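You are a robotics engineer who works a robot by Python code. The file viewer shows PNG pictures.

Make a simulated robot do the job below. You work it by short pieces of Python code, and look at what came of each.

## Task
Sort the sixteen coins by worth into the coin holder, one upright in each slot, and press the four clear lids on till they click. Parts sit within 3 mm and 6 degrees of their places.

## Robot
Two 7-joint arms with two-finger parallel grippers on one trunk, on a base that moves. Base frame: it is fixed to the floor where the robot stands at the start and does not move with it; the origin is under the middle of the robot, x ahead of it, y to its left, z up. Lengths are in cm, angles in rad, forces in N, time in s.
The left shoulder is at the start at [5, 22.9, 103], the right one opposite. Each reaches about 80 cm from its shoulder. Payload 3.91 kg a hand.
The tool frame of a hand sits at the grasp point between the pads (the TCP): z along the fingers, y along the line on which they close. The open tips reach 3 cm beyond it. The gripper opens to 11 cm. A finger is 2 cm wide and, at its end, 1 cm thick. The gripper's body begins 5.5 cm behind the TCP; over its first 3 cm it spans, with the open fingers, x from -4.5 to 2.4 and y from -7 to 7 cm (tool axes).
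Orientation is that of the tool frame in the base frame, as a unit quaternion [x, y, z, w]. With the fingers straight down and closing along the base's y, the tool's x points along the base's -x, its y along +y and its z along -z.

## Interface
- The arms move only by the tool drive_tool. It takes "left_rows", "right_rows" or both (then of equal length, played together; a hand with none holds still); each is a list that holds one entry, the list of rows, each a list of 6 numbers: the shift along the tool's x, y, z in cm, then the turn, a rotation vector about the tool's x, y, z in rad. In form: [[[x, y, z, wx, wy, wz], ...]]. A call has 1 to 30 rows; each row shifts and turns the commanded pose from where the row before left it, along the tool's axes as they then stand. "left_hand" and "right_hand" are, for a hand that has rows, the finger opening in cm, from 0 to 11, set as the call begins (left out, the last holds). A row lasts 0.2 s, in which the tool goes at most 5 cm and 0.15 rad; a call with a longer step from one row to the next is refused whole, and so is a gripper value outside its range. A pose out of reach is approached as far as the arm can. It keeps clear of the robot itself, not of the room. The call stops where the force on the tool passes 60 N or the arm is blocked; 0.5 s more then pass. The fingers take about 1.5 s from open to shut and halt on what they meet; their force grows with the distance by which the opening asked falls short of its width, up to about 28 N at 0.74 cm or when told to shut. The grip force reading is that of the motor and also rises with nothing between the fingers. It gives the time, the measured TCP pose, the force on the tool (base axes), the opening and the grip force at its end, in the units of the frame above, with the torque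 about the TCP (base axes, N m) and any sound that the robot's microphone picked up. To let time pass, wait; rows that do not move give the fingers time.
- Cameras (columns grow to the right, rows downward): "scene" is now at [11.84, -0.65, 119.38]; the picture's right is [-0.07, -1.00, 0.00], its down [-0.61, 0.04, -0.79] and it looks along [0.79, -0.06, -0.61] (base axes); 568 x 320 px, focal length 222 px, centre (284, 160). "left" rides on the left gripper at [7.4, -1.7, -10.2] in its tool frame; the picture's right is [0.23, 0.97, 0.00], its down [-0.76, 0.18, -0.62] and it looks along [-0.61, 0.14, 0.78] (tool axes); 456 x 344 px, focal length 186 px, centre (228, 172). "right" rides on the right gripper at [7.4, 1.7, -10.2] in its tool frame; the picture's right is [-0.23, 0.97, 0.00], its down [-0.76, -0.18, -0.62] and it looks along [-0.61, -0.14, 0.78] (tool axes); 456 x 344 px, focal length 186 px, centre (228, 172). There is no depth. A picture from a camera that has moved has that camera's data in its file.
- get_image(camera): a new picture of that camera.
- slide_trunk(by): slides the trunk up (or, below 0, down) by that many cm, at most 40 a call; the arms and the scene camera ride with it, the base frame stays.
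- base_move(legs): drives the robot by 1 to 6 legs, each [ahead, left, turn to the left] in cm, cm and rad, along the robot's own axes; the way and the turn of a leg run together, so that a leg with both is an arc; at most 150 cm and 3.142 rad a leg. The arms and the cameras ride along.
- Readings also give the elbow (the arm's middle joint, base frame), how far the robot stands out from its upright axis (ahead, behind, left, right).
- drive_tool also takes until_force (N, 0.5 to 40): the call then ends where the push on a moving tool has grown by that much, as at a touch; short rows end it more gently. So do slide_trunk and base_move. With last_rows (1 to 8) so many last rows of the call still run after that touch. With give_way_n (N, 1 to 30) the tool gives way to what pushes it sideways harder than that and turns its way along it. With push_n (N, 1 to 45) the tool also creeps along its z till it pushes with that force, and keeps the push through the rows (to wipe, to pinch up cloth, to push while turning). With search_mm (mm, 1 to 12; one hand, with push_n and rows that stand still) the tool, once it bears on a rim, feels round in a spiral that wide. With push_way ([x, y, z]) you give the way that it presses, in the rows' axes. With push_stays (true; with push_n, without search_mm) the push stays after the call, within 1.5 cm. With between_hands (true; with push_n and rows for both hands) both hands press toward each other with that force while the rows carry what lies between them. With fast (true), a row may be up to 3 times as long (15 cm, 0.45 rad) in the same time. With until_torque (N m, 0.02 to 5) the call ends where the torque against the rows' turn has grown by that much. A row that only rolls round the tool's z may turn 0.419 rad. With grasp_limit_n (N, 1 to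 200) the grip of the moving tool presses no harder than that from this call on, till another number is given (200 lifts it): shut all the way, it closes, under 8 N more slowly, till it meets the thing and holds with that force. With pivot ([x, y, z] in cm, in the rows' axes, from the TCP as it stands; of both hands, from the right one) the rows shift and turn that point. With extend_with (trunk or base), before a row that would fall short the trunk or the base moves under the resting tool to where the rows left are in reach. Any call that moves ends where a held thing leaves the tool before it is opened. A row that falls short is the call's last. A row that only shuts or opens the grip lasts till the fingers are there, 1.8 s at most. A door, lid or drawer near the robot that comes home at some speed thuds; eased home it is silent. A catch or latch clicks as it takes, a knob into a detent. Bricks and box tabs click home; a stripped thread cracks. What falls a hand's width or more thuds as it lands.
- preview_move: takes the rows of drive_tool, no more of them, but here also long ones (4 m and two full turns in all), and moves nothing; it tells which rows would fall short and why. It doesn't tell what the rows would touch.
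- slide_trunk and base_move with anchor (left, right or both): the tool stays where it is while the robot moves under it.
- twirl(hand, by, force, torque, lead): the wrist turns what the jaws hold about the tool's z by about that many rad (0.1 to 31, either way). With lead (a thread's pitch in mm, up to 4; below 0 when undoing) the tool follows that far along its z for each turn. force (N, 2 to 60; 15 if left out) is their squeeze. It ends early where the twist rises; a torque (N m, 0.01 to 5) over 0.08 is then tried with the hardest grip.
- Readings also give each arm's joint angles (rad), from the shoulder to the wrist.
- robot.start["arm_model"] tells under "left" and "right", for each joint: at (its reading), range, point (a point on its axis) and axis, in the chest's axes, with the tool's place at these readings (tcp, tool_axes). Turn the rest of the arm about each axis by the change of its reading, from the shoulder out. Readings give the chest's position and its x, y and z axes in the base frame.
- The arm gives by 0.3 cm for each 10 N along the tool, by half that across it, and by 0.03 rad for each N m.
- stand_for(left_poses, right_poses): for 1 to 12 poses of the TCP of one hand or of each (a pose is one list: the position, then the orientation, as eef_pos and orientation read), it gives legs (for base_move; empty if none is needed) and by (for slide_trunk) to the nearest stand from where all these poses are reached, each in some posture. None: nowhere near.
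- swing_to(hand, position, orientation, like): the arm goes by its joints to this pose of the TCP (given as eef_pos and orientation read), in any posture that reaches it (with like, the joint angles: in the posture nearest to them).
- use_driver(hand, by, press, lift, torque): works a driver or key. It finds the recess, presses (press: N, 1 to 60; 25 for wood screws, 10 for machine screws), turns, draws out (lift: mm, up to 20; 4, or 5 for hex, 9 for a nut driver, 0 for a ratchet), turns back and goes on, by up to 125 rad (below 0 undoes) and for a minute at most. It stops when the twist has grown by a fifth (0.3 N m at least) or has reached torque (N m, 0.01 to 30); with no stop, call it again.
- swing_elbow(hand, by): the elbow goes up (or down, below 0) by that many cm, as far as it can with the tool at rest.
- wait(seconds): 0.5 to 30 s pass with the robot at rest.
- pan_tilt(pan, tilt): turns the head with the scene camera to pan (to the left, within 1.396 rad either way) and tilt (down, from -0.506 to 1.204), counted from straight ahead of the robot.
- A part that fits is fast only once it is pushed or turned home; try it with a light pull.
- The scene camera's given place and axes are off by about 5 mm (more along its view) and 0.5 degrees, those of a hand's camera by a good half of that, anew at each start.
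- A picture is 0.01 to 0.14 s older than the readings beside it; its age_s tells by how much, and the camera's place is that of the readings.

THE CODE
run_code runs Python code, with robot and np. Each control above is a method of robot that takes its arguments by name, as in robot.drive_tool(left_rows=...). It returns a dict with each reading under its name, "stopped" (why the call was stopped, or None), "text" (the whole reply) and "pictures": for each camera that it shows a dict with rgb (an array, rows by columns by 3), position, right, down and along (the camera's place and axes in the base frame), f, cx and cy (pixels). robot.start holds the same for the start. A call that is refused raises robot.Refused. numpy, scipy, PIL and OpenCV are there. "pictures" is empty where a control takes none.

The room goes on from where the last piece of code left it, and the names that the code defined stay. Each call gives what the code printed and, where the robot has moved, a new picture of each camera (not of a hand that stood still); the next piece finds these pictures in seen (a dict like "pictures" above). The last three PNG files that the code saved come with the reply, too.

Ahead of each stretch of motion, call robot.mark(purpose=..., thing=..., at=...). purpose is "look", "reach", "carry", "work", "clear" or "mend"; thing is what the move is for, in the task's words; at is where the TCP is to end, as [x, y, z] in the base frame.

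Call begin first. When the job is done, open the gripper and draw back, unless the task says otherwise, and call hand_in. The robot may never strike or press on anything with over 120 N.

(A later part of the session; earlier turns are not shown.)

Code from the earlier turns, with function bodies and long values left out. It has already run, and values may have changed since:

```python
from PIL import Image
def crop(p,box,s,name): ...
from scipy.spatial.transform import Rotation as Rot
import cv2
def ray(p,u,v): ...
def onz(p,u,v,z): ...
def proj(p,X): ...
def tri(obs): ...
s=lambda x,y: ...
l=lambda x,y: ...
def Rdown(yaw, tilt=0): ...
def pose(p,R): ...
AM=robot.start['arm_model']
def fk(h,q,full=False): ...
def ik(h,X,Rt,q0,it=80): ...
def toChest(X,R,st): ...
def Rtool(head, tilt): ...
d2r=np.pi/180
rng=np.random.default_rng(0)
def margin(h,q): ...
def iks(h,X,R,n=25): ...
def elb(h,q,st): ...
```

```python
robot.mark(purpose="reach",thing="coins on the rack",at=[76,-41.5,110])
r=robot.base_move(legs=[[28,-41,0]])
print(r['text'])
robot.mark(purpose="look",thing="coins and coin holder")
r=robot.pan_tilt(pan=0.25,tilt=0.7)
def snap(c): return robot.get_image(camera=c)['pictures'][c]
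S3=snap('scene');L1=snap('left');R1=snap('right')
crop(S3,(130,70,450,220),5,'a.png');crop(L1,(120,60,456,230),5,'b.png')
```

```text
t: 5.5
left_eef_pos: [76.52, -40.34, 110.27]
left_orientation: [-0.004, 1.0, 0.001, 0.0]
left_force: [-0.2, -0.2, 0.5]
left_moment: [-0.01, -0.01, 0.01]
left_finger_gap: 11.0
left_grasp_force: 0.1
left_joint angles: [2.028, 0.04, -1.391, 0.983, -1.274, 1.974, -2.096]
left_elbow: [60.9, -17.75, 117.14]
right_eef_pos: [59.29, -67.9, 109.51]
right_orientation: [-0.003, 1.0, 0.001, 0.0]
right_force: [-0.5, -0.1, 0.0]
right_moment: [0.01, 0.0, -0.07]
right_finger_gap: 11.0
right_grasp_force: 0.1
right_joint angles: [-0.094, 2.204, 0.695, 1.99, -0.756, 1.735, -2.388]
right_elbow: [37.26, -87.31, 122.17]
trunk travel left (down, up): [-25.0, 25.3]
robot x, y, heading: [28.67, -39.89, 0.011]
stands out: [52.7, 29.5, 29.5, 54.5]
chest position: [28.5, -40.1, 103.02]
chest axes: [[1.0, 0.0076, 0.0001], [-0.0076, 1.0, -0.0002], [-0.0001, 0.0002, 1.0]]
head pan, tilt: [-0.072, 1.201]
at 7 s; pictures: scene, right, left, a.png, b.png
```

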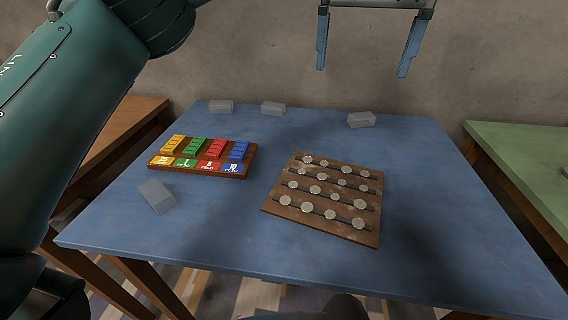

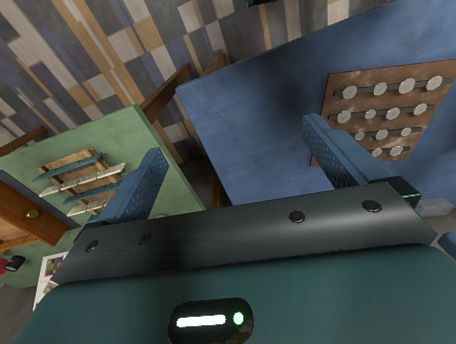

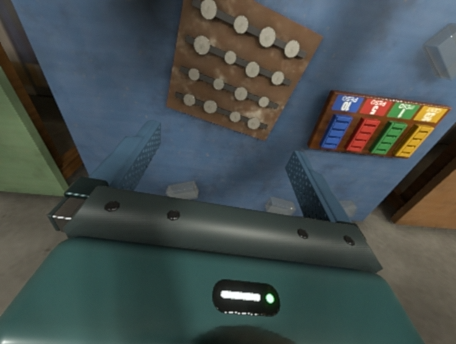

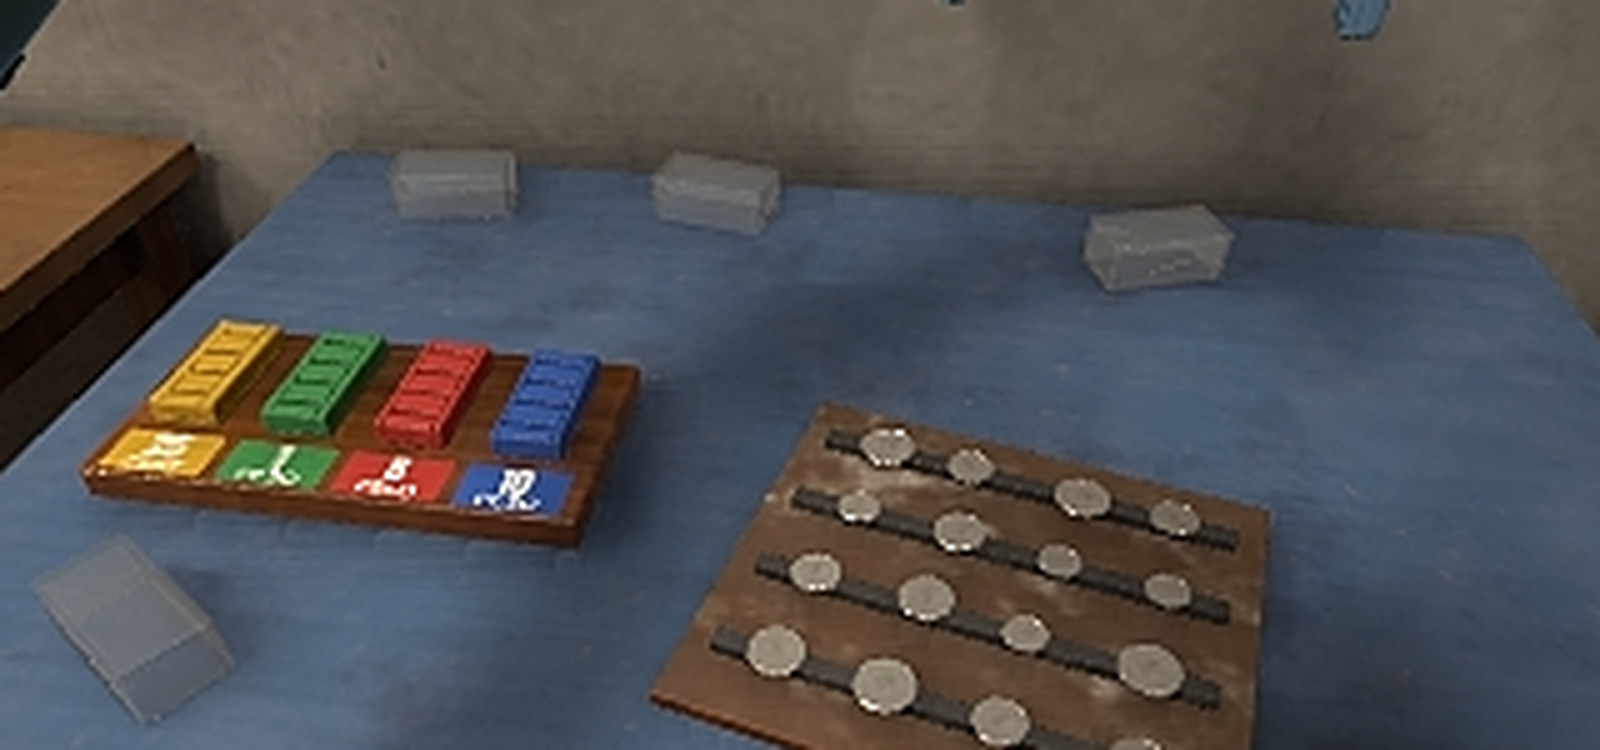

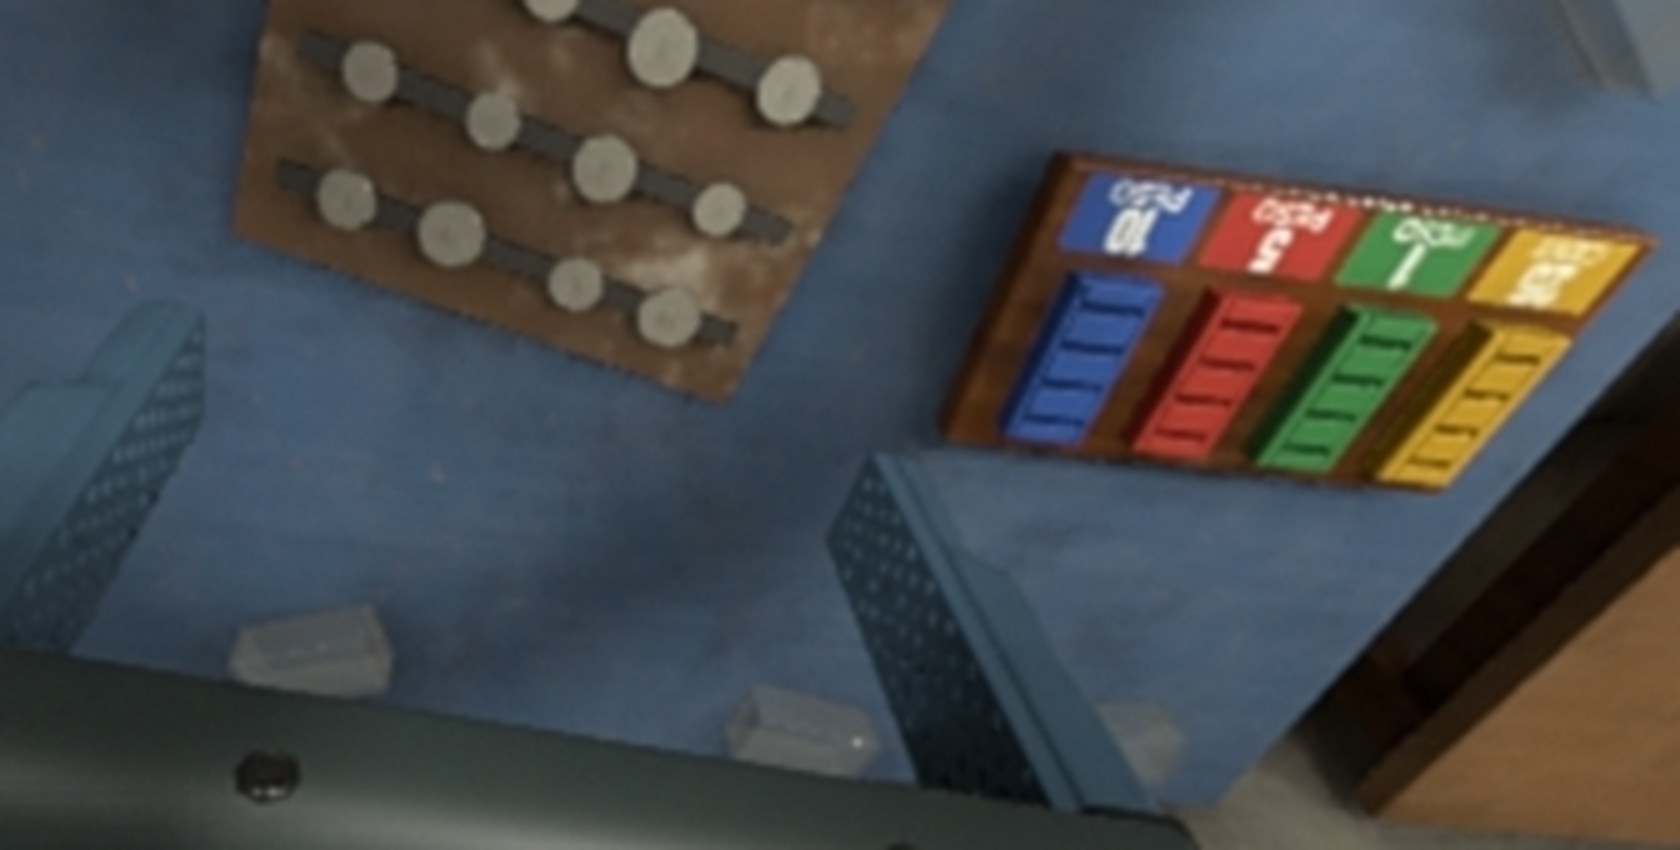

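```python
from scipy.ndimage import map_coordinates
from scipy.optimize import least_squares
# rough pixel guesses in the scene picture, rows near->far, columns left->right
g=[[(776,650),(884,685),(999,720),(1142,762)],[(815,572),(926,597),(1024,633),(1149,670)],[(858,506),(958,531),(1059,560),(1167,591)],[(887,446),(969,465),(1082,497),(1175,518)]]
C0={}
for i in range(4):
    for j in range(4):
        C0[i,j]=onz(S3,130+g[i][j][0]/5-0.5,70+g[i][j][1]/5-0.5,81.7)
def draw(p,pts,name,box=None,s=4,polys=()):
    box=box or (0,0,p['rgb'].shape[1],p['rgb'].shape[0])
    im=np.array(Image.fromarray(p['rgb']).crop(box).resize(((box[2]-box[0])*s,(box[3]-box[1])*s),Image.BICUBIC))
    f=lambda uv:np.round((np.array(uv)-box[:2])*s*16-8).astype(np.int32)
    for X in pts:
        cv2.circle(im,tuple(int(a) for a in f(proj(p,X))),32,(255,0,255),-1,cv2.LINE_AA,4)
    for Pl in polys:
        cv2.polylines(im,[f(proj(p,np.array(Pl)))],True,(0,255,255),1,cv2.LINE_AA,4)
    Image.fromarray(im).save(name)
draw(L1,C0.values(),'a.png',(150,0,340,150),7)
draw(R1,C0.values(),'b.png',(310,55,456,175),8)
draw(S3,C0.values(),'c.png',(250,140,400,255),8)
for k,v in C0.items(): print(k,v)
```

```text
(0, 0) [ 70.051 -30.043  81.7  ]
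(0, 1) [ 69.389 -34.892  81.7  ]
(0, 2) [ 68.838 -39.733  81.7  ]
(0, 3) [ 68.268 -45.372  81.7  ]
(1, 0) [ 75.003 -30.616  81.7  ]
(1, 1) [ 74.768 -35.832  81.7  ]
(1, 2) [ 73.756 -40.311  81.7  ]
(1, 3) [ 73.045 -45.617  81.7  ]
(2, 0) [ 79.932 -31.65   81.7  ]
(2, 1) [ 79.424 -36.668  81.7  ]
(2, 2) [ 78.686 -41.506  81.7  ]
(2, 3) [ 77.942 -46.39   81.7  ]
(3, 0) [ 84.888 -32.203  81.7  ]
(3, 1) [ 84.454 -36.572  81.7  ]
(3, 2) [ 83.442 -42.334  81.7  ]
(3, 3) [ 83.048 -46.805  81.7  ]
at 7 s; pictures: a.png, b.png, c.png
```

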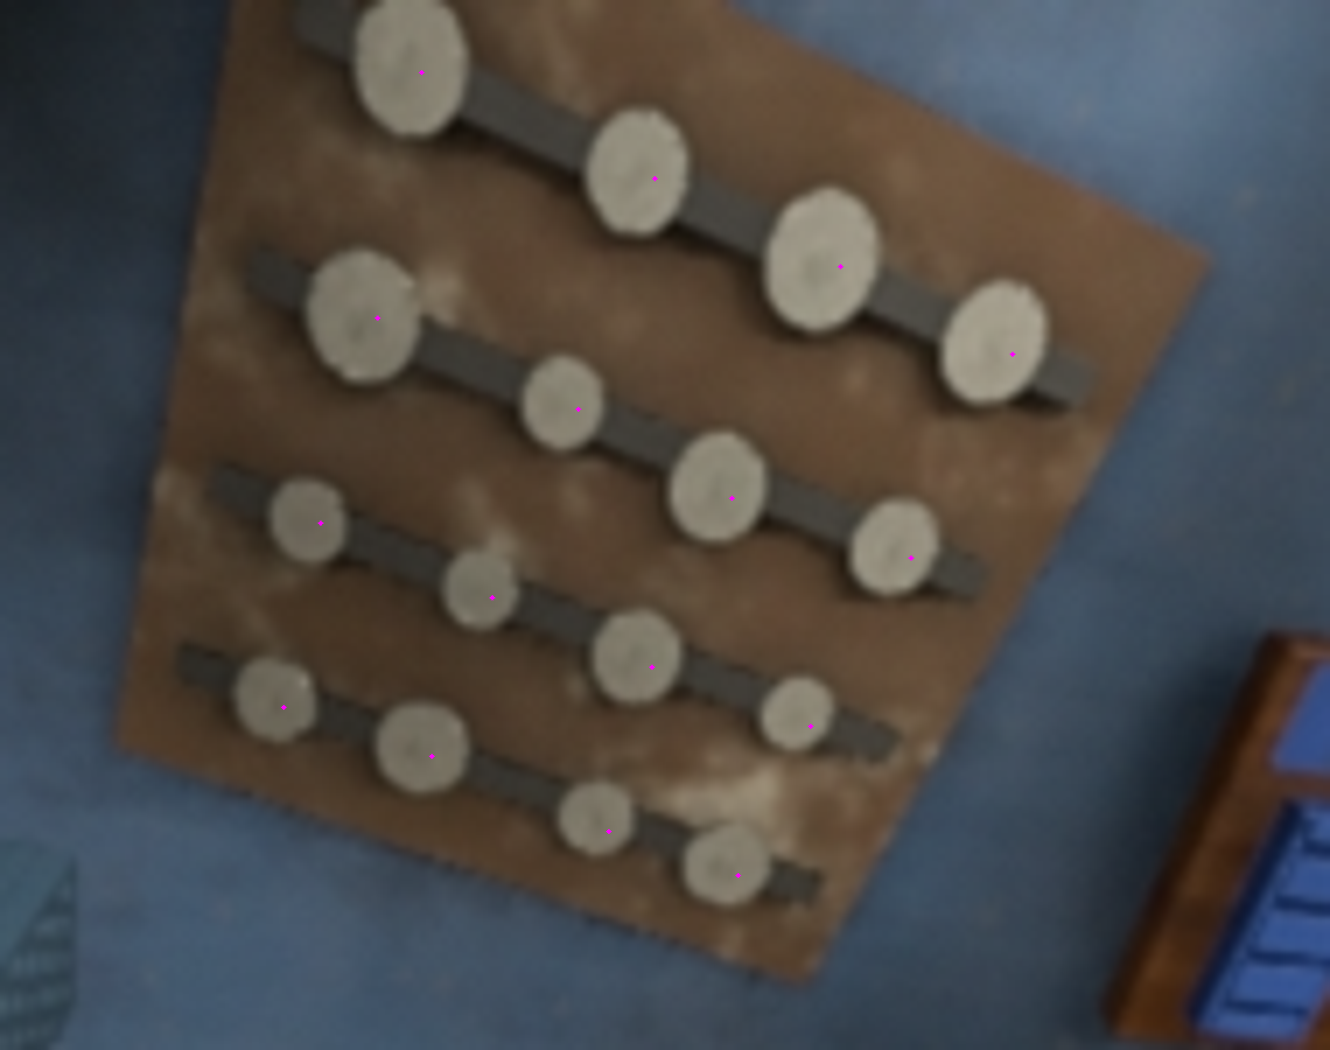

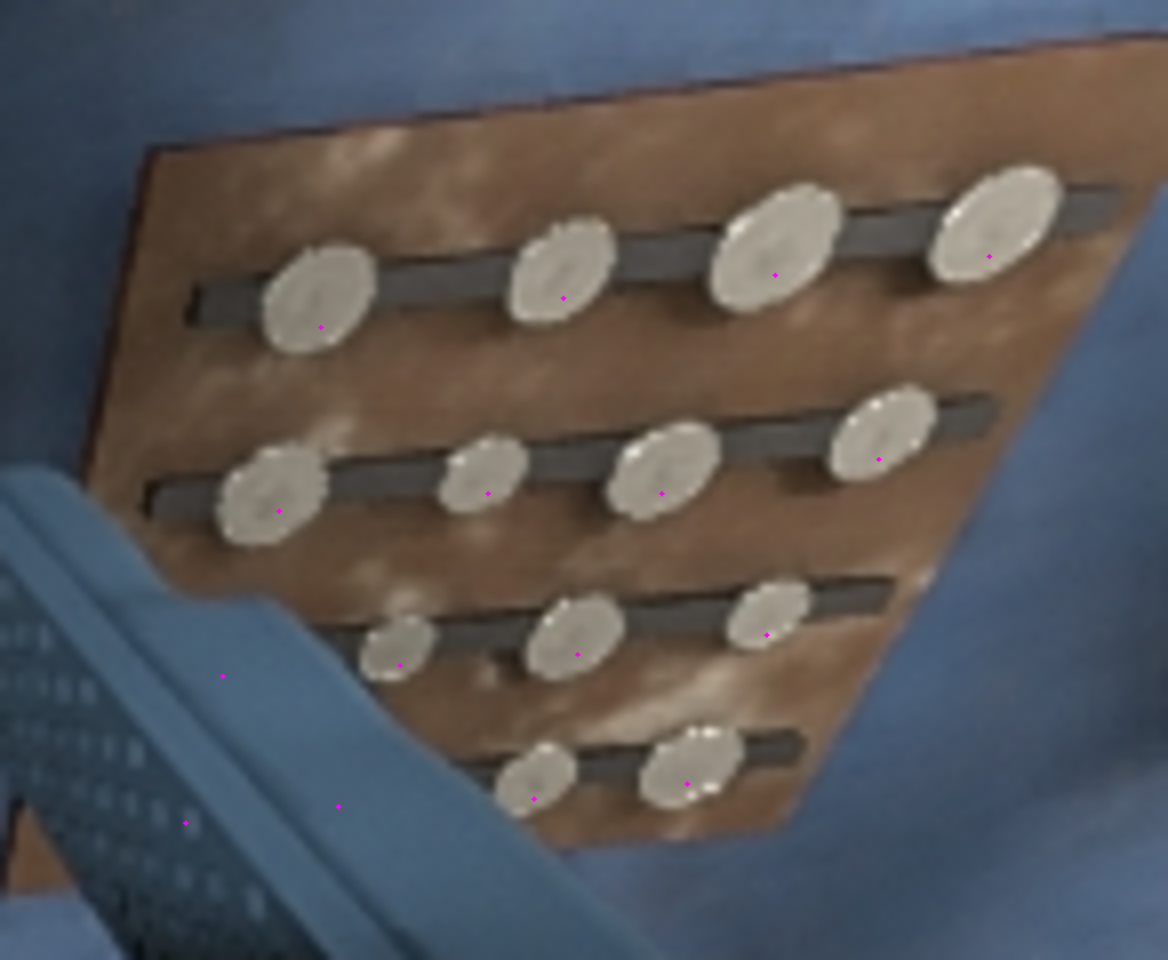

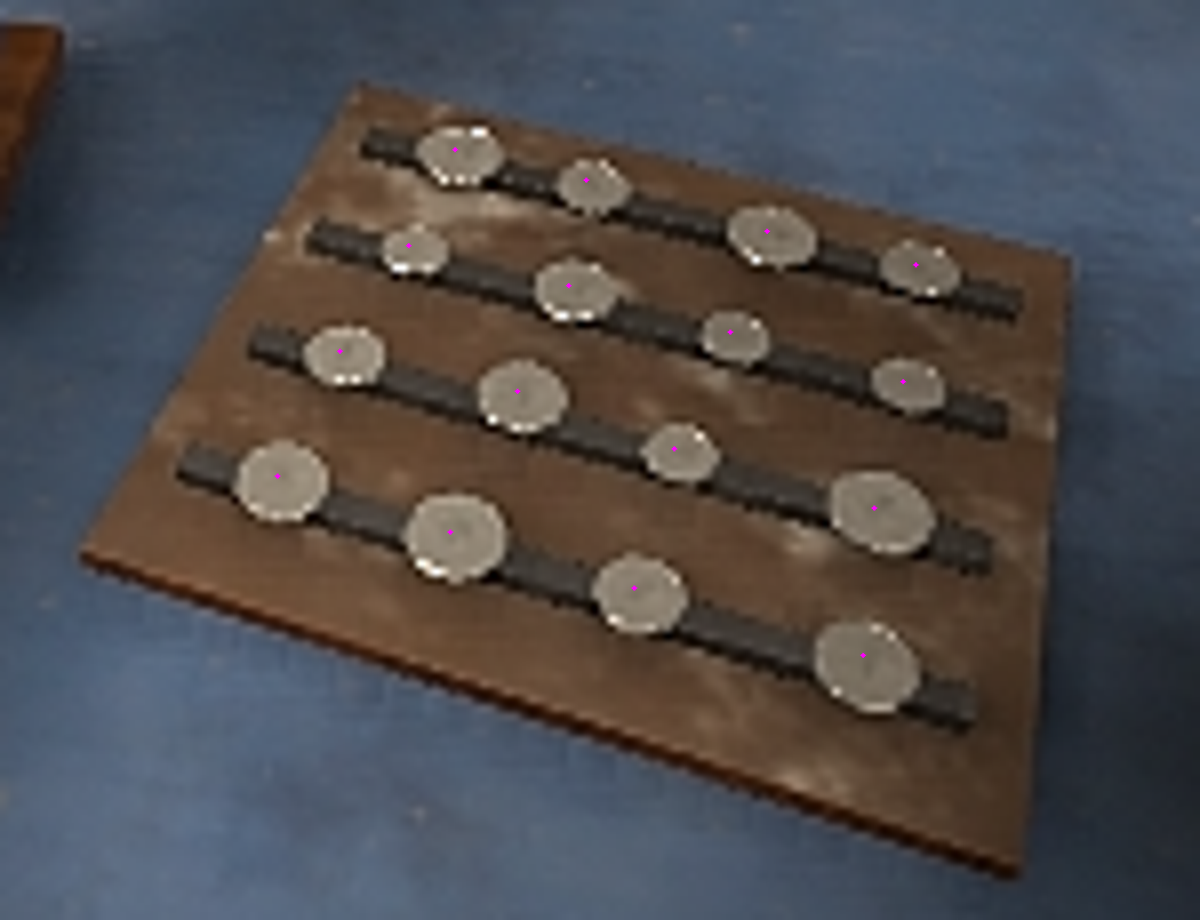

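```python
def samp(img,uv):
    uv=np.asarray(uv);return map_coordinates(img,[uv[...,1]-0.5,uv[...,0]-0.5],order=1,mode='nearest')
def onzv(p,uv,z):
    uv=np.asarray(uv,float)
    d=np.array(p['along'])+((uv[...,0]-p['cx'])/p['f'])[...,None]*np.array(p['right'])+((uv[...,1]-p['cy'])/p['f'])[...,None]*np.array(p['down'])
    o=np.array(p['position']);return o+d*((z-o[2])/d[...,2])[...,None]
def coin_edges(p,c,r,span=0.55,n=48):
    img=p['rgb'].astype(float);img=0.5*img[...,2]+0.5*img[...,1]
    an=np.linspace(0,2*np.pi,n,endpoint=False);rr=np.linspace(r-span,r+span,61)
    X=np.array(c)+np.stack([np.cos(an)[:,None]*rr,np.sin(an)[:,None]*rr,0*an[:,None]*rr],-1)
    uv=proj(p,X);I=samp(img,uv);G=-np.gradient(cv2.GaussianBlur(I,(0,0),1.5,sigmaY=1e-3),axis=1)
    out=[]
    for k in range(n):
        j=np.argmax(G[k,2:-2])+2
        w=np.clip(G[k]-0.5*G[k,j],0,None);lo=j;hi=j
        while lo>0 and w[lo-1]>0: lo-=1
        while hi<60 and w[hi+1]>0: hi+=1
        ww=w[lo:hi+1]
        if G[k,j]>0.5: out.append((uv[k,lo:hi+1]*ww[:,None]).sum(0)/ww.sum())
    return np.array(out)
def coin_res(p,uv,c,r,t=0.2):
    a=np.linalg.norm(onzv(p,uv,c[2])[:,:2]-c[:2],axis=1);b=np.linalg.norm(onzv(p,uv,c[2]-t)[:,:2]-c[:2],axis=1)
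    return np.minimum(a,b)-r
def fit_coin(p,c,r=1.2,spans=(0.7,0.45,0.3)):
    c=np.array(c,float)
    for sp in spans:
        uv=coin_edges(p,c,r,sp)
        x=least_squares(lambda x:coin_res(p,uv,np.array([x[0],x[1],c[2]]),x[2]),[c[0],c[1],r],loss='cauchy',f_scale=0.04)
        c[:2]=x.x[:2];r=x.x[2]
    return c,r,uv,np.median(np.abs(x.fun))
FL={};FS={}
for k in C0:
    FL[k]=fit_coin(L1,C0[k]+[-0.1,-0.3,0]);FS[k]=fit_coin(S3,C0[k])
    print(k,FL[k][0],'d %.2f %.3f'%(2*FL[k][1],FL[k][3]),FS[k][0],'d %.2f %.3f'%(2*FS[k][1],FS[k][3]), tri([(L1,*proj(L1,FL[k][0])),(S3,*proj(S3,FS[k][0]))])[0])
```

```text
(0, 0) [ 69.964 -30.565  81.7  ] d 2.49 0.015 [ 69.98  -30.184  81.7  ] d 2.49 0.018 [ 69.984 -30.353  81.614]
(0, 1) [ 69.398 -35.362  81.7  ] d 2.70 0.014 [ 69.369 -35.045  81.7  ] d 2.61 0.036 [ 69.414 -35.19   81.588]
(0, 2) [ 68.837 -40.153  81.7  ] d 2.30 0.017 [ 68.744 -39.907  81.7  ] d 2.24 0.034 [ 68.848 -40.031  81.535]
(0, 3) [ 68.173 -45.639  81.7  ] d 2.50 0.018 [ 68.067 -45.464  81.7  ] d 2.46 0.026 [ 68.178 -45.575  81.542]
(1, 0) [ 74.886 -31.138  81.7  ] d 2.28 0.016 [ 74.966 -30.797  81.7  ] d 2.22 0.032 [ 74.91  -30.964  81.688]
(1, 1) [ 74.648 -36.262  81.7  ] d 2.50 0.015 [ 74.693 -35.997  81.7  ] d 2.46 0.029 [ 74.666 -36.128  81.685]
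(1, 2) [ 73.739 -40.721  81.7  ] d 2.01 0.017 [ 73.74  -40.513  81.7  ] d 1.90 0.037 [ 73.756 -40.618  81.658]
(1, 3) [ 73.124 -45.96   81.7  ] d 2.71 0.020 [ 73.073 -45.819  81.7  ] d 2.61 0.033 [ 73.138 -45.903  81.617]
(2, 0) [ 79.712 -32.146  81.7  ] d 2.00 0.018 [ 79.86  -31.873  81.7  ] d 1.97 0.036 [ 79.713 -32.026  81.78 ]
(2, 1) [ 79.291 -37.162  81.7  ] d 2.47 0.022 [ 79.357 -36.896  81.7  ] d 2.42 0.031 [ 79.309 -37.03   81.705]
(2, 2) [ 78.587 -41.876  81.7  ] d 1.99 0.016 [ 78.615 -41.677  81.7  ] d 1.90 0.019 [ 78.6   -41.778  81.694]
(2, 3) [ 77.994 -46.729  81.7  ] d 1.98 0.022 [ 77.962 -46.566  81.7  ] d 1.90 0.047 [ 78.014 -46.659  81.641]
(3, 0) [ 84.688 -32.642  81.7  ] d 2.62 0.041 [ 84.819 -32.411  81.7  ] d 2.64 0.045 [ 84.687 -32.539  81.761]
(3, 1) [ 84.173 -37.048  81.7  ] d 2.25 0.024 [ 84.361 -36.826  81.7  ] d 2.24 0.046 [ 84.133 -36.95   81.854]
(3, 2) [ 83.291 -42.661  81.7  ] d 2.69 0.030 [ 83.359 -42.495  81.7  ] d 2.64 0.044 [ 83.283 -42.576  81.748]
(3, 3) [ 82.918 -47.078  81.7  ] d 2.31 0.026 [ 83.036 -46.989  81.7  ] d 2.22 0.043 [ 82.872 -47.01   81.835]
at 7 s; pictures: none, as the robot has not moved
```

```python
DIA={(0,0):2.5,(0,1):2.7,(0,2):2.3,(0,3):2.5,(1,0):2.3,(1,1):2.5,(1,2):2.0,(1,3):2.7,(2,0):2.0,(2,1):2.5,(2,2):2.0,(2,3):2.0,(3,0):2.7,(3,1):2.3,(3,2):2.7,(3,3):2.3}
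xs=np.array([FL[k][0] for k in C0]).reshape(4,4,3)
RY=np.mean([np.arctan2(-(xs[i,0,0]-xs[i,3,0]),xs[i,0,1]-xs[i,3,1]) for i in range(4)]);print('rack yaw',RY)
ST=dict(r=r)
def cur(h='left'):
    r=ST['r'];return np.array(r[h+'_eef_pos'],float),Rot.from_quat(r[h+'_orientation']).as_matrix()
def stand():
    r=ST['r'];c=r['chest position'];return (c[0],c[1],np.arctan2(r['chest axes'][0][1],r['chest axes'][0][0]),c[2])
st=stand();print(st)
RA=Rtool(np.pi/2+RY,-8*d2r);XA=np.array([72,-35,96.])
qA,e=ik('left',*toChest(XA,RA,st),[1.6,0.4,-1.7,1.85,1.6,-1.2,-0.35]);print(qA,e)
q0=np.array(r['left_joint angles'])
for t in np.linspace(0,1,9):
    x,R,pts,_=fk('left',q0+(qA-q0)*t,True);o=np.array([st[0],st[1],st[3]]);print(round(t,2),(x+o).round(0),R[:,2].round(2),(pts[5]+o).round(0))
q=qA
for nm,X,R in [('pick',(69.4,-34.5,84.3),Rtool(np.pi/2+RY,-20*d2r)),('mid',(74,-25,92),Rtool(np.pi/4,25*d2r)),('place',(82,-15,86),Rtool(0.1,70*d2r)),('place',(76,-15,86),Rtool(0.1,70*d2r)),('place',(74,3,86),Rtool(0.1,70*d2r)),('mid',(74,-25,92),Rtool(np.pi/4,25*d2r)),('pick',(83,-46,84.3),Rtool(np.pi/2+RY,-20*d2r))]:
    q,e=ik('left',*toChest(X,R,st),q);print(nm,q.round(2),round(e,2),elb('left',q,st).round(0))
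```

```text
rack yaw -0.11898232938955819
(28.52, -40.14, np.float64(0.007599853679737508), 103.02)
[ 1.86   0.465 -1.564  1.692  1.906 -1.548 -0.453] 0.004213211297201614
0.0 [ 77. -41. 110.] [ 0. -0. -1.] [ 77. -41. 129.]
0.12 [ 74. -49. 112.] [-0.15 -0.51 -0.85] [ 76. -40. 128.]
0.25 [ 71. -55. 118.] [-0.26 -0.86 -0.45] [ 76. -39. 126.]
0.38 [ 73. -57. 124.] [-0.14 -0.99  0.01] [ 76. -38. 124.]
0.5 [ 79. -55. 127.] [ 0.2  -0.95  0.25] [ 76. -37. 123.]
0.62 [ 86. -51. 123.] [ 0.57 -0.81  0.12] [ 75. -36. 121.]
0.75 [ 88. -47. 113.] [ 0.71 -0.63 -0.3 ] [ 74. -35. 119.]
0.88 [ 83. -42. 102.] [ 0.48 -0.42 -0.77] [ 73. -34. 117.]
1.0 [ 72. -35.  96.] [-0.02 -0.14 -0.99] [ 72. -33. 115.]
pick [ 1.6   0.64 -1.64  1.91  1.73 -1.2  -0.46] 0.0 [ 31.  40. 104.]
mid [ 1.92  0.56 -1.78  1.93  1.47 -1.68 -1.04] 0.0 [ 31.  38. 112.]
place [ 1.8   0.95 -2.22  2.15  0.05 -1.17 -1.2 ] 0.01 [ 24.  47. 106.]
place [ 1.8   1.05 -2.27  2.36 -0.02 -1.3  -1.2 ] 0.01 [ 22.  49. 106.]
place [ 1.98  1.75 -2.33  2.2  -0.   -0.59 -1.66] 0.01 [  2.  54. 100.]
mid [ 1.98  0.55 -1.84  1.93  1.51 -1.63 -1.03] 0.0 [ 30.  37. 113.]
pick [ 1.58  0.08 -1.61  1.02  1.84 -1.29 -0.79] 0.0 [ 36.  23. 103.]
at 7 s; pictures: none, as the robot has not moved
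```

```python
robot.mark(purpose="reach",thing="first coin (10 peso)",at=XA.tolist())
try:
    r=robot.swing_to(hand='left',position=XA.tolist(),orientation=Rot.from_matrix(RA).as_quat().tolist(),like=qA.tolist())
    ST['r']=r;print(r['text'])
except robot.Refused as e: print('refused',e)
```

```text
t: 12.2
left_eef_pos: [72.0, -35.06, 96.08]
left_orientation: [0.746, 0.662, -0.051, 0.046]
left_force: [-0.2, -0.4, 0.3]
left_moment: [0.0, 0.01, 0.0]
left_finger_gap: 11.0
left_grasp_force: 0.1
left_joint angles: [1.841, 0.461, -1.538, 1.688, 1.892, -1.569, -0.447]
left_elbow: [60.81, -5.2, 110.64]
right_eef_pos: [59.31, -67.93, 109.49]
right_orientation: [-0.003, 1.0, 0.001, 0.0]
right_force: [-0.4, 0.3, -0.5]
right_moment: [-0.01, 0.03, -0.02]
right_finger_gap: 11.0
right_grasp_force: 0.1
right_joint angles: [-0.094, 2.204, 0.696, 1.988, -0.756, 1.737, -2.389]
right_elbow: [37.26, -87.31, 122.17]
trunk travel left (down, up): [-25.0, 25.3]
robot x, y, heading: [28.68, -39.91, 0.011]
stands out: [50.8, 29.5, 40.7, 54.5]
chest position: [28.49, -40.08, 102.92]
chest axes: [[1.0, 0.0076, 0.0], [-0.0076, 1.0, 0.0], [0.0, 0.0, 1.0]]
head pan, tilt: [0.251, 0.698]
at 12 s; pictures: scene, left
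```

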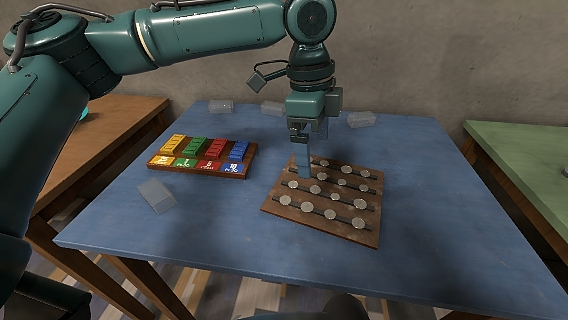

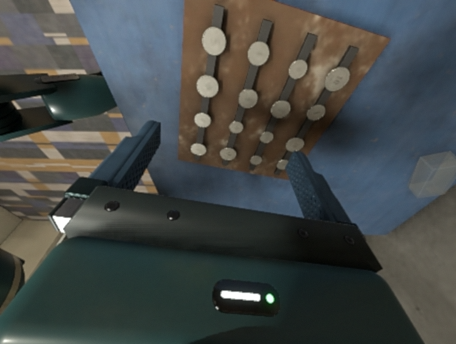

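```python
S4=seen['scene'];L2=seen['left'];PL2=cur()
print({a:b for a,b in L2.items() if a!='rgb'})
X,R=cur()
def T(pts,X,R): return np.array(pts,float)@R.T+X
body=[[-4.5,-7,-5.5],[2.4,-7,-5.5],[2.4,-7,-8.5],[-4.5,-7,-8.5]]
ysg=np.sign(R[0,1]);print(R)
mid=[[-4.5,0,-5.5],[2.4,0,-5.5],[2.4,0,-8.5],[-4.5,0,-8.5]]
fing=[[-1,-5.5*ysg,3],[1,-5.5*ysg,3],[1,-5.5*ysg,-3],[-1,-5.5*ysg,-3]]
draw(S4,[X,T([7.4,-1.7,-10.2],X,R),T([0,0,-19],X,R)],'a.png',(235,0,365,190),7,polys=[T(mid,X,R),T(fing,X,R)])
draw(L2,[FL[k][0] for k in FL],'b.png',(130,0,400,200),6,polys=[T([[-1,y,3],[1,y,3],[1,y,0],[-1,y,0]],X,R) for y in(-5.5,5.5)])
```

```text
{'position': array([ 71.24, -26.2 , 105.14]), 'right': array([ 0.994,  0.109, -0.03 ]), 'down': array([ 0.097, -0.685,  0.722]), 'along': array([ 0.058, -0.72 , -0.691]), 'f': 186.4, 'cx': 228.0, 'cy': 172.0, 'age_s': 0.047}
[[ 0.118  0.993 -0.015]
 [ 0.984 -0.119 -0.136]
 [-0.137  0.001 -0.991]]
at 12 s; pictures: a.png, b.png
```

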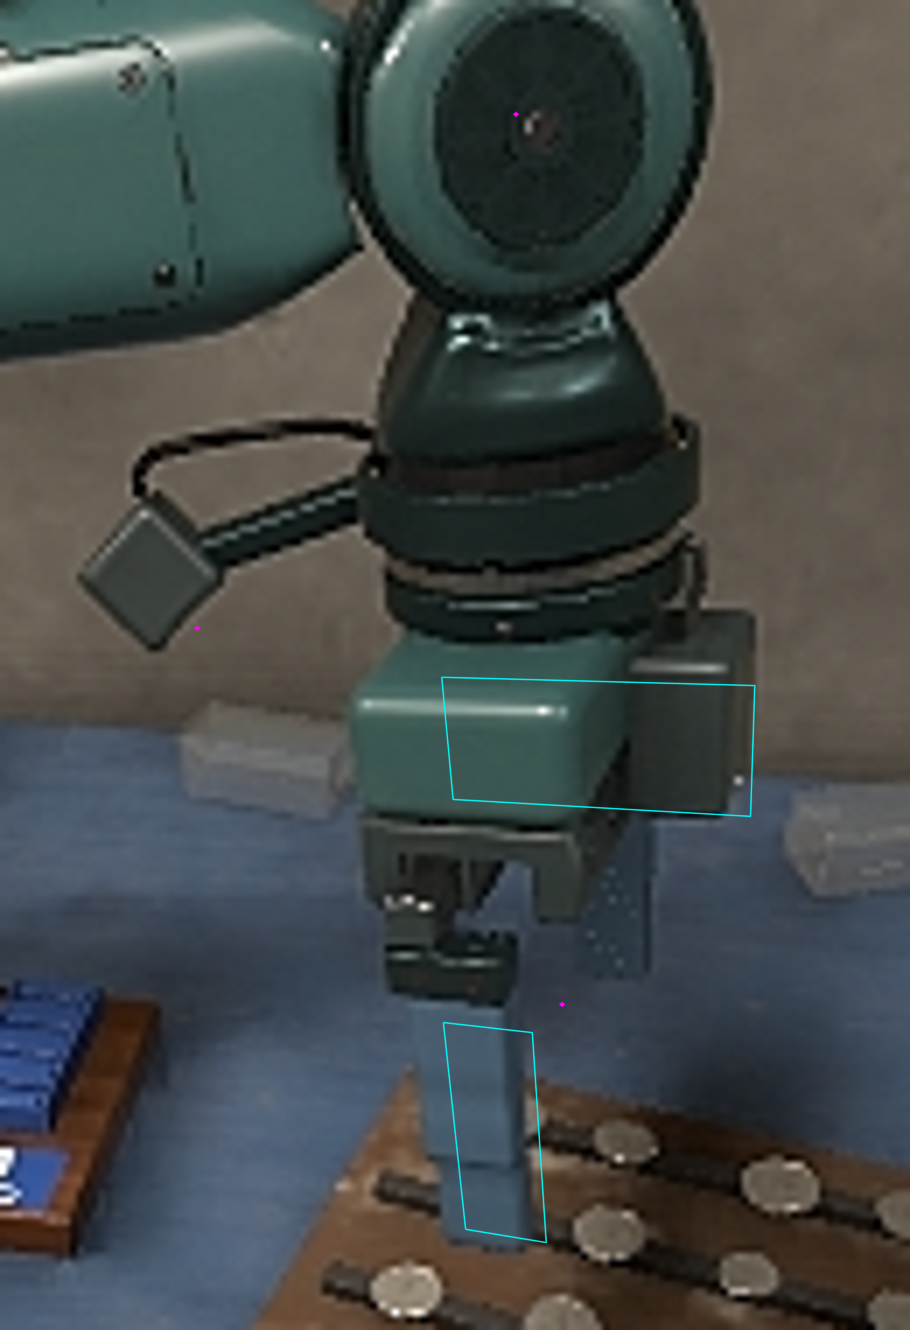

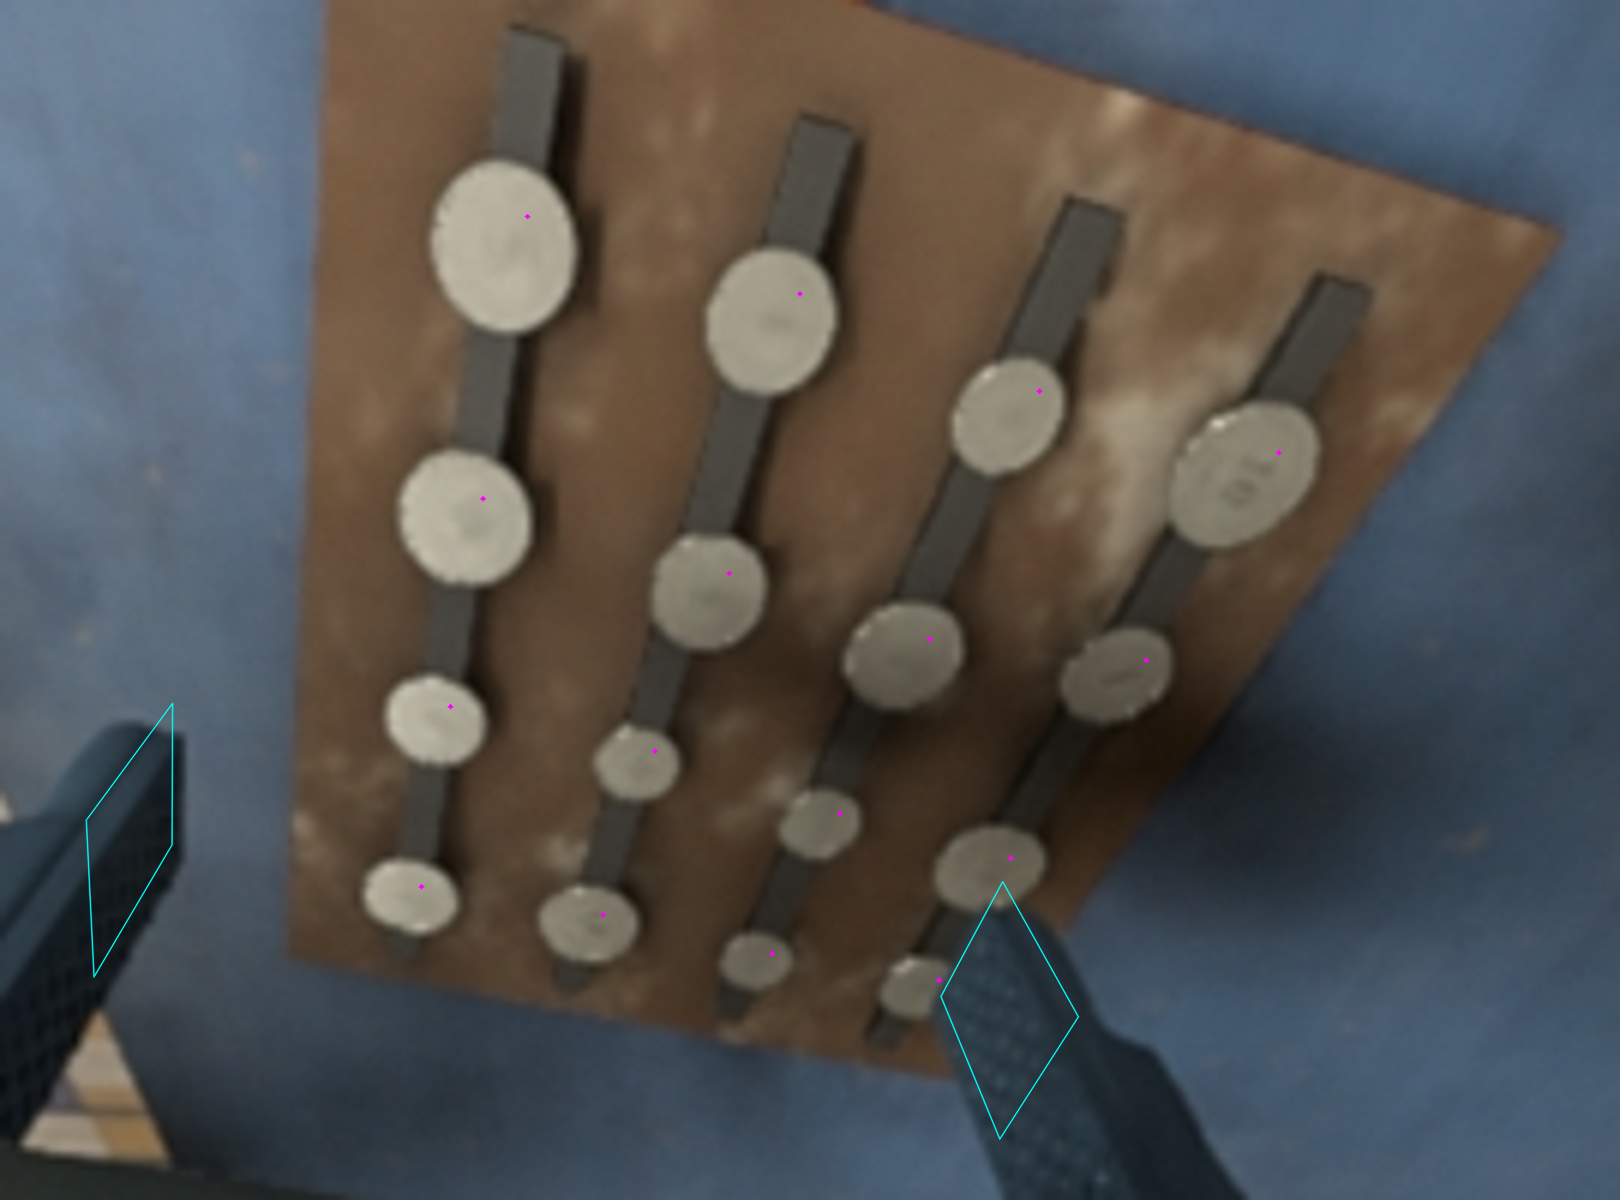

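```python
def camR(p):
    M=np.stack([p['right'],p['down'],p['along']],1).astype(float);U,_,Vt=np.linalg.svd(M);return U@Vt
def adj(p,d,e=None):
    # d: mount correction in camera axes (shift, rotvec); e: extra per-view correction in base axes
    Rc=camR(p);o=np.array(p['position'],float)+Rc@d[:3];Rn=Rc@Rot.from_rotvec(d[3:]).as_matrix()
    if e is not None: o=o+e[:3];Rn=Rot.from_rotvec(e[3:]).as_matrix()@Rn
    q=dict(p);q.update(position=o,right=Rn[:,0],down=Rn[:,1],along=Rn[:,2]);return q
keys=list(C0)
OBS=[]
def add_view(p,cam,guess,skip=(),z=81.7,spans=(0.7,0.45,0.3),pg=None):
    pg=pg or p;o={}
    for k in guess:
        if k in skip: continue
        c=np.array(guess[k],float);c[2]=z
        uv=proj(pg,c)
        if not(8<uv[0]<2*p['cx']-8 and 6<uv[1]<2*p['cy']-8): continue
        c,rr,uv,m=fit_coin(pg,c,DIA[k]/2,spans)
        if m<0.05 and abs(2*rr-DIA[k])<0.2: o[k]=uv[np.abs(coin_res(pg,uv,c,rr))<0.1]
        else: print('skip',k,m,2*rr)
    OBS.append((p,cam,o));return len(o)
print(add_view(L1,'left',{k:FL[k][0] for k in keys}))
print(add_view(L2,'left',{k:FL[k][0]+[-0.45,-0.4,0] for k in keys},skip=[(3,3)]))
print(add_view(S3,'scene',{k:FS[k][0] for k in keys}))
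print(add_view(R1,'right',{k:FS[k][0]+[-0.6,0,0] for k in keys},skip=[(2,3),(3,3),(3,2),(3,1)]))
CAL=dict(left=np.zeros(6),scene=np.zeros(6),right=np.zeros(6));CO={k:FL[k][0].copy() for k in keys};ZC=[81.7]
def BA(extra=None):
    cams=['left','scene','right'];n=len(OBS)
    def un(x): return {c:x[6*i:6*i+6] for i,c in enumerate(cams)},x[18:50].reshape(16,2),x[50],x[51:54],x[54:].reshape(n,6)
    def f(x):
        cal,xy,z,bias,E=un(x);out=[]
        for (p,cam,o),e in zip(OBS,E):
            q=adj(p,cal[cam],e)
            for k,uv in o.items():
                c=np.r_[xy[keys.index(k)],z];sc=np.linalg.norm(c-q['position'])/p['f']
                rs=(coin_res(q,uv,c,DIA[k]/2)/sc-bias[cams.index(cam)])/0.5
                out.append(np.sign(rs)*np.sqrt(np.log1p(rs**2)))
            out.append(e/[.03,.03,.03,.001,.001,.001])
        for c in cams: out.append(cal[c]/(np.array([.3,.3,.3,.005,.005,.005])*(1.7 if c=='scene' else 1)))
        out.append(bias/0.3)
        if extra: out.append(extra(cal,z))
        return np.concatenate(out)
    x0=np.r_[CAL['left'],CAL['scene'],CAL['right'],np.array([CO[k][:2] for k in keys]).ravel(),ZC[0],np.zeros(3),np.zeros(6*n)]
    s_=least_squares(f,x0,x_scale='jac');cal,xy,z,bias,E=un(s_.x)
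    sd=np.sqrt(np.diag(np.linalg.inv(s_.jac.T@s_.jac)))
    CAL.update(cal);ZC[0]=z
    for k,v in zip(keys,xy): CO[k]=np.r_[v,z]
    print('rms',np.sqrt(np.mean(s_.fun**2)),'z',z,sd[50],'bias',bias)
    for c in cams: print(c,cal[c][:3],np.degrees(cal[c][3:]))
    print('sd left',sd[:3],np.degrees(sd[3:6]));print(E.round(3))
BA()
for k in keys: print(k,CO[k])
def cc(p,cam='left'): return adj(p,CAL[cam])
X,R=PL2
pads=[T([[-1,y,3],[1,y,3],[1,y,0],[-1,y,0]],X,R) for y in(-5.5,5.5)]
def bright(p,g=0.6):
    q=dict(p);q['rgb']=(255*(p['rgb']/255.)**g).astype(np.uint8);return q
draw(bright(cc(L2)),[],'a.png',(110,105,180,195),12,polys=pads)
draw(bright(cc(L2)),[],'b.png',(275,135,345,225),12,polys=pads)
```

```text
16
15
16
12
rms 0.3477980154665681 z 81.66486615819653 0.23004226700077426 bias [ 0.006 -0.143 -0.118]
left [ 0.046 -0.204 -0.666] [-0.093 -0.187  0.003]
scene [ 0.258  0.384 -0.349] [-0.022 -0.029 -0.26 ]
right [-0.144  0.016  0.409] [ 0.125 -0.069  0.147]
sd left [0.08  0.157 0.157] [0.109 0.155 0.145]
[[-0.001 -0.001  0.003 -0.     0.     0.   ]
 [ 0.001  0.004  0.    -0.    -0.    -0.001]
 [-0.001 -0.001 -0.    -0.    -0.     0.   ]
 [ 0.002 -0.002 -0.003  0.     0.    -0.   ]]
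(0, 0) [ 69.493 -30.608  81.665]
(0, 1) [ 68.921 -35.454  81.665]
(0, 2) [ 68.338 -40.297  81.665]
(0, 3) [ 67.686 -45.863  81.665]
(1, 0) [ 74.466 -31.192  81.665]
(1, 1) [ 74.245 -36.374  81.665]
(1, 2) [ 73.315 -40.883  81.665]
(1, 3) [ 72.68  -46.195  81.665]
(2, 0) [ 79.367 -32.228  81.665]
(2, 1) [ 78.925 -37.293  81.665]
(2, 2) [ 78.206 -42.054  81.665]
(2, 3) [ 77.608 -46.956  81.665]
(3, 0) [ 84.369 -32.738  81.665]
(3, 1) [ 83.86  -37.183  81.665]
(3, 2) [ 82.981 -42.863  81.665]
(3, 3) [ 82.616 -47.331  81.665]
at 12 s; pictures: a.png, b.png
```

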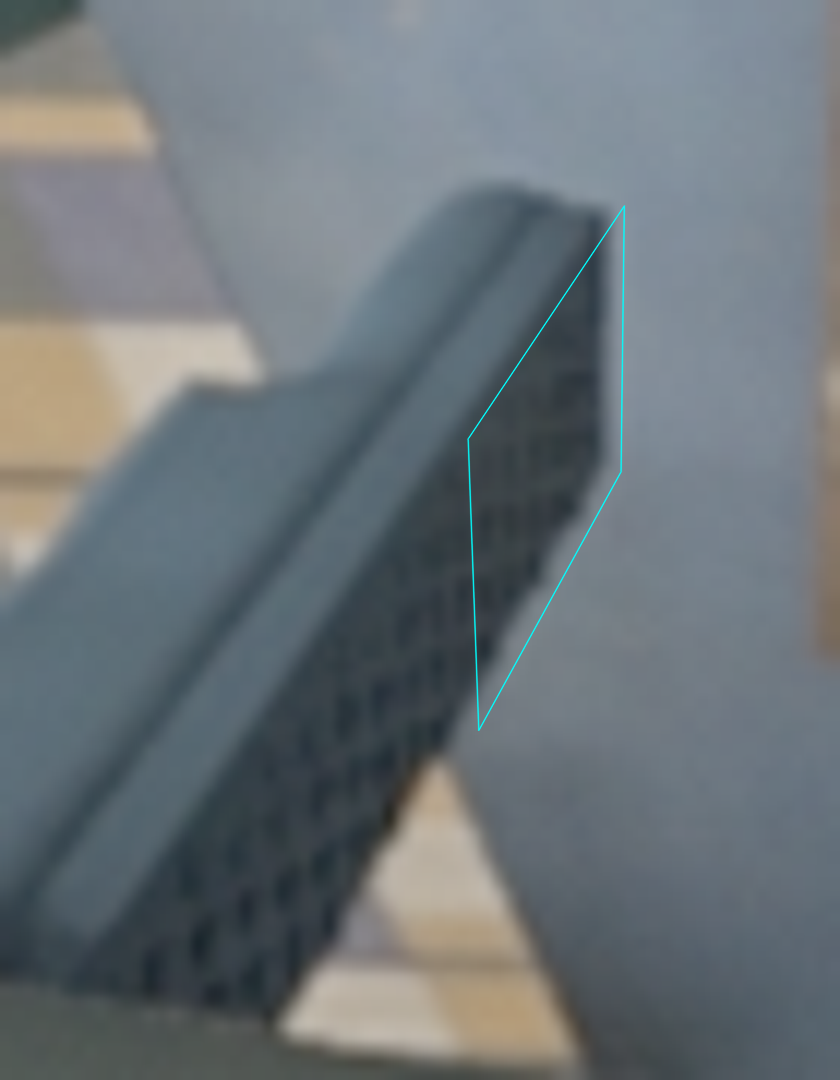

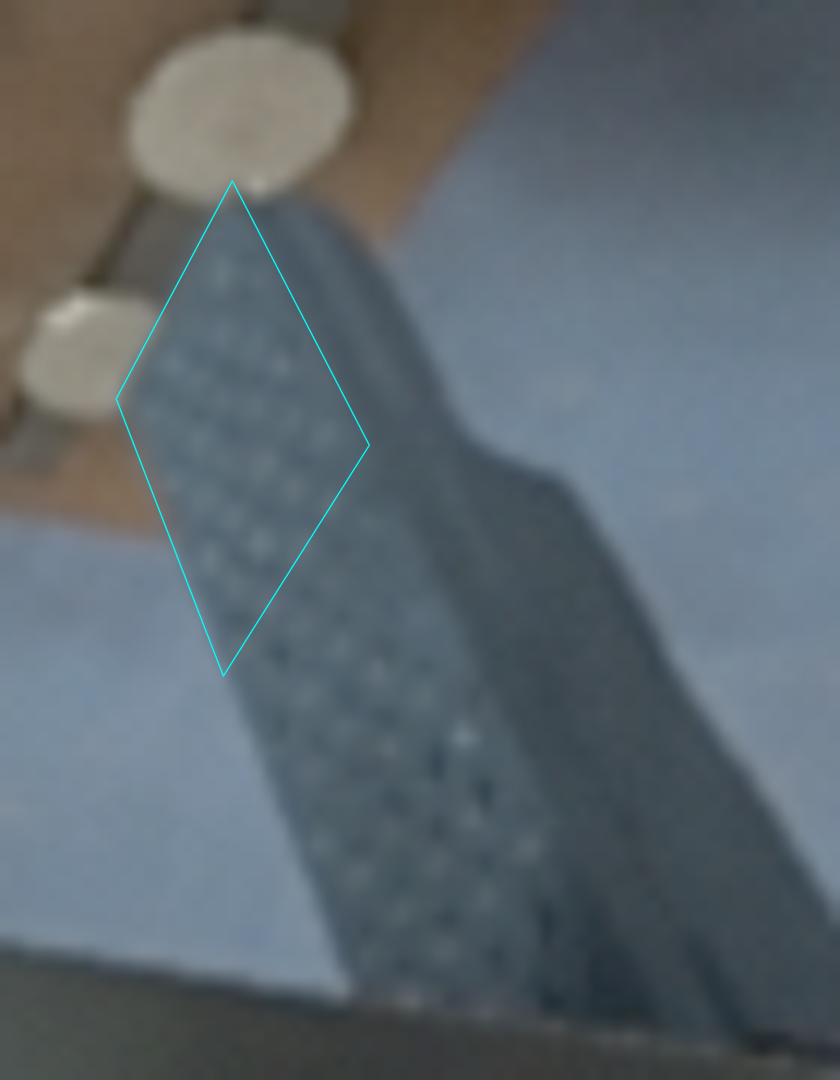

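```python
X2,R2=PL2
padobs=[((1,-1),(160.25,122.9)),((-1,-1),(160.25,143.5)),((1,1),(295,151.25)),((-1,1),(285.8,168.5))]
def extra(cal,z):
    q=adj(L2,cal['left'])
    return np.concatenate([(proj(q,T([sx*0.97,sy*5.52,2.97],X2,R2))-uv)/0.9 for (sx,sy),uv in padobs])
BA(extra);print(extra(CAL,0)*0.9)
a=lambda x,y:(cc(L1),150+x/7,y/7);b=lambda x,y:(cc(L2),130+x/6,y/6);c_=lambda x,y:(cc(S3,'scene'),250+x/8,140+y/8);d_=lambda x,y:(cc(R1,'right'),310+x/8,55+y/8)
print(tri([a(803,988),b(1562,232),c_(360,83),d_(780,830)]))
print(tri([b(288,955),c_(1020,866),d_(152,150)]))
print(tri([a(1212,258),c_(80,550)]))
print(tri([a(115,747),c_(1072,260)]))
for pts in [[(512,27),(567,42)],[(803,116),(855,131)],[(1072,199),(1125,215)]]:
    A,B=[onz(*b(*q),ZC[0]-0.2) for q in pts];print(A,B,np.linalg.norm(A-B))
draw(S3,[],'a.png',(135,125,270,190),11)
draw(L1,[],'b.png',(300,80,456,170),10)
```

```text
rms 0.34900815623756376 z 81.59266328203479 0.10528090443843359 bias [-0.003 -0.15  -0.123]
left [ 0.073 -0.232 -0.551] [-0.06  -0.21  -0.043]
scene [ 0.309  0.445 -0.234] [-0.024 -0.047 -0.275]
right [-0.119 -0.012  0.51 ] [ 0.123 -0.078  0.12 ]
sd left [0.057 0.048 0.075] [0.101 0.145 0.131]
[[-0.003 -0.008 -0.002 -0.     0.     0.   ]
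 [ 0.002  0.012  0.007 -0.    -0.    -0.001]
 [-0.001 -0.001 -0.001 -0.    -0.     0.   ]
 [ 0.003 -0.002 -0.004  0.     0.    -0.   ]]
[ 0.635 -0.224  0.447  0.842 -0.228 -0.318 -0.536  0.157]
(array([ 88.383, -28.457,  80.545]), [array([ 0.281, -0.297]), array([0.24 , 0.574]), array([-0.177,  0.066]), array([-0.287,  0.26 ])])
(array([ 63.813, -49.603,  80.41 ]), [array([ 0.021, -0.002]), array([0.23 , 0.664]), array([0.319, 0.511])])
(array([ 66.627, -25.852,  80.537]), [array([0.041, 0.018]), array([0.032, 0.019])])
(array([ 85.623, -52.203,  80.372]), [array([-0.146, -0.043]), array([-0.132, -0.017])])
[ 69.456 -27.67   81.393] [ 70.35  -27.753  81.393] 0.8971709648909049
[ 74.34  -28.241  81.393] [ 75.248 -28.336  81.393] 0.9135941650854954
[ 79.2   -28.819  81.393] [ 80.198 -28.933  81.393] 1.004245016319483
at 12 s; pictures: a.png, b.png
```

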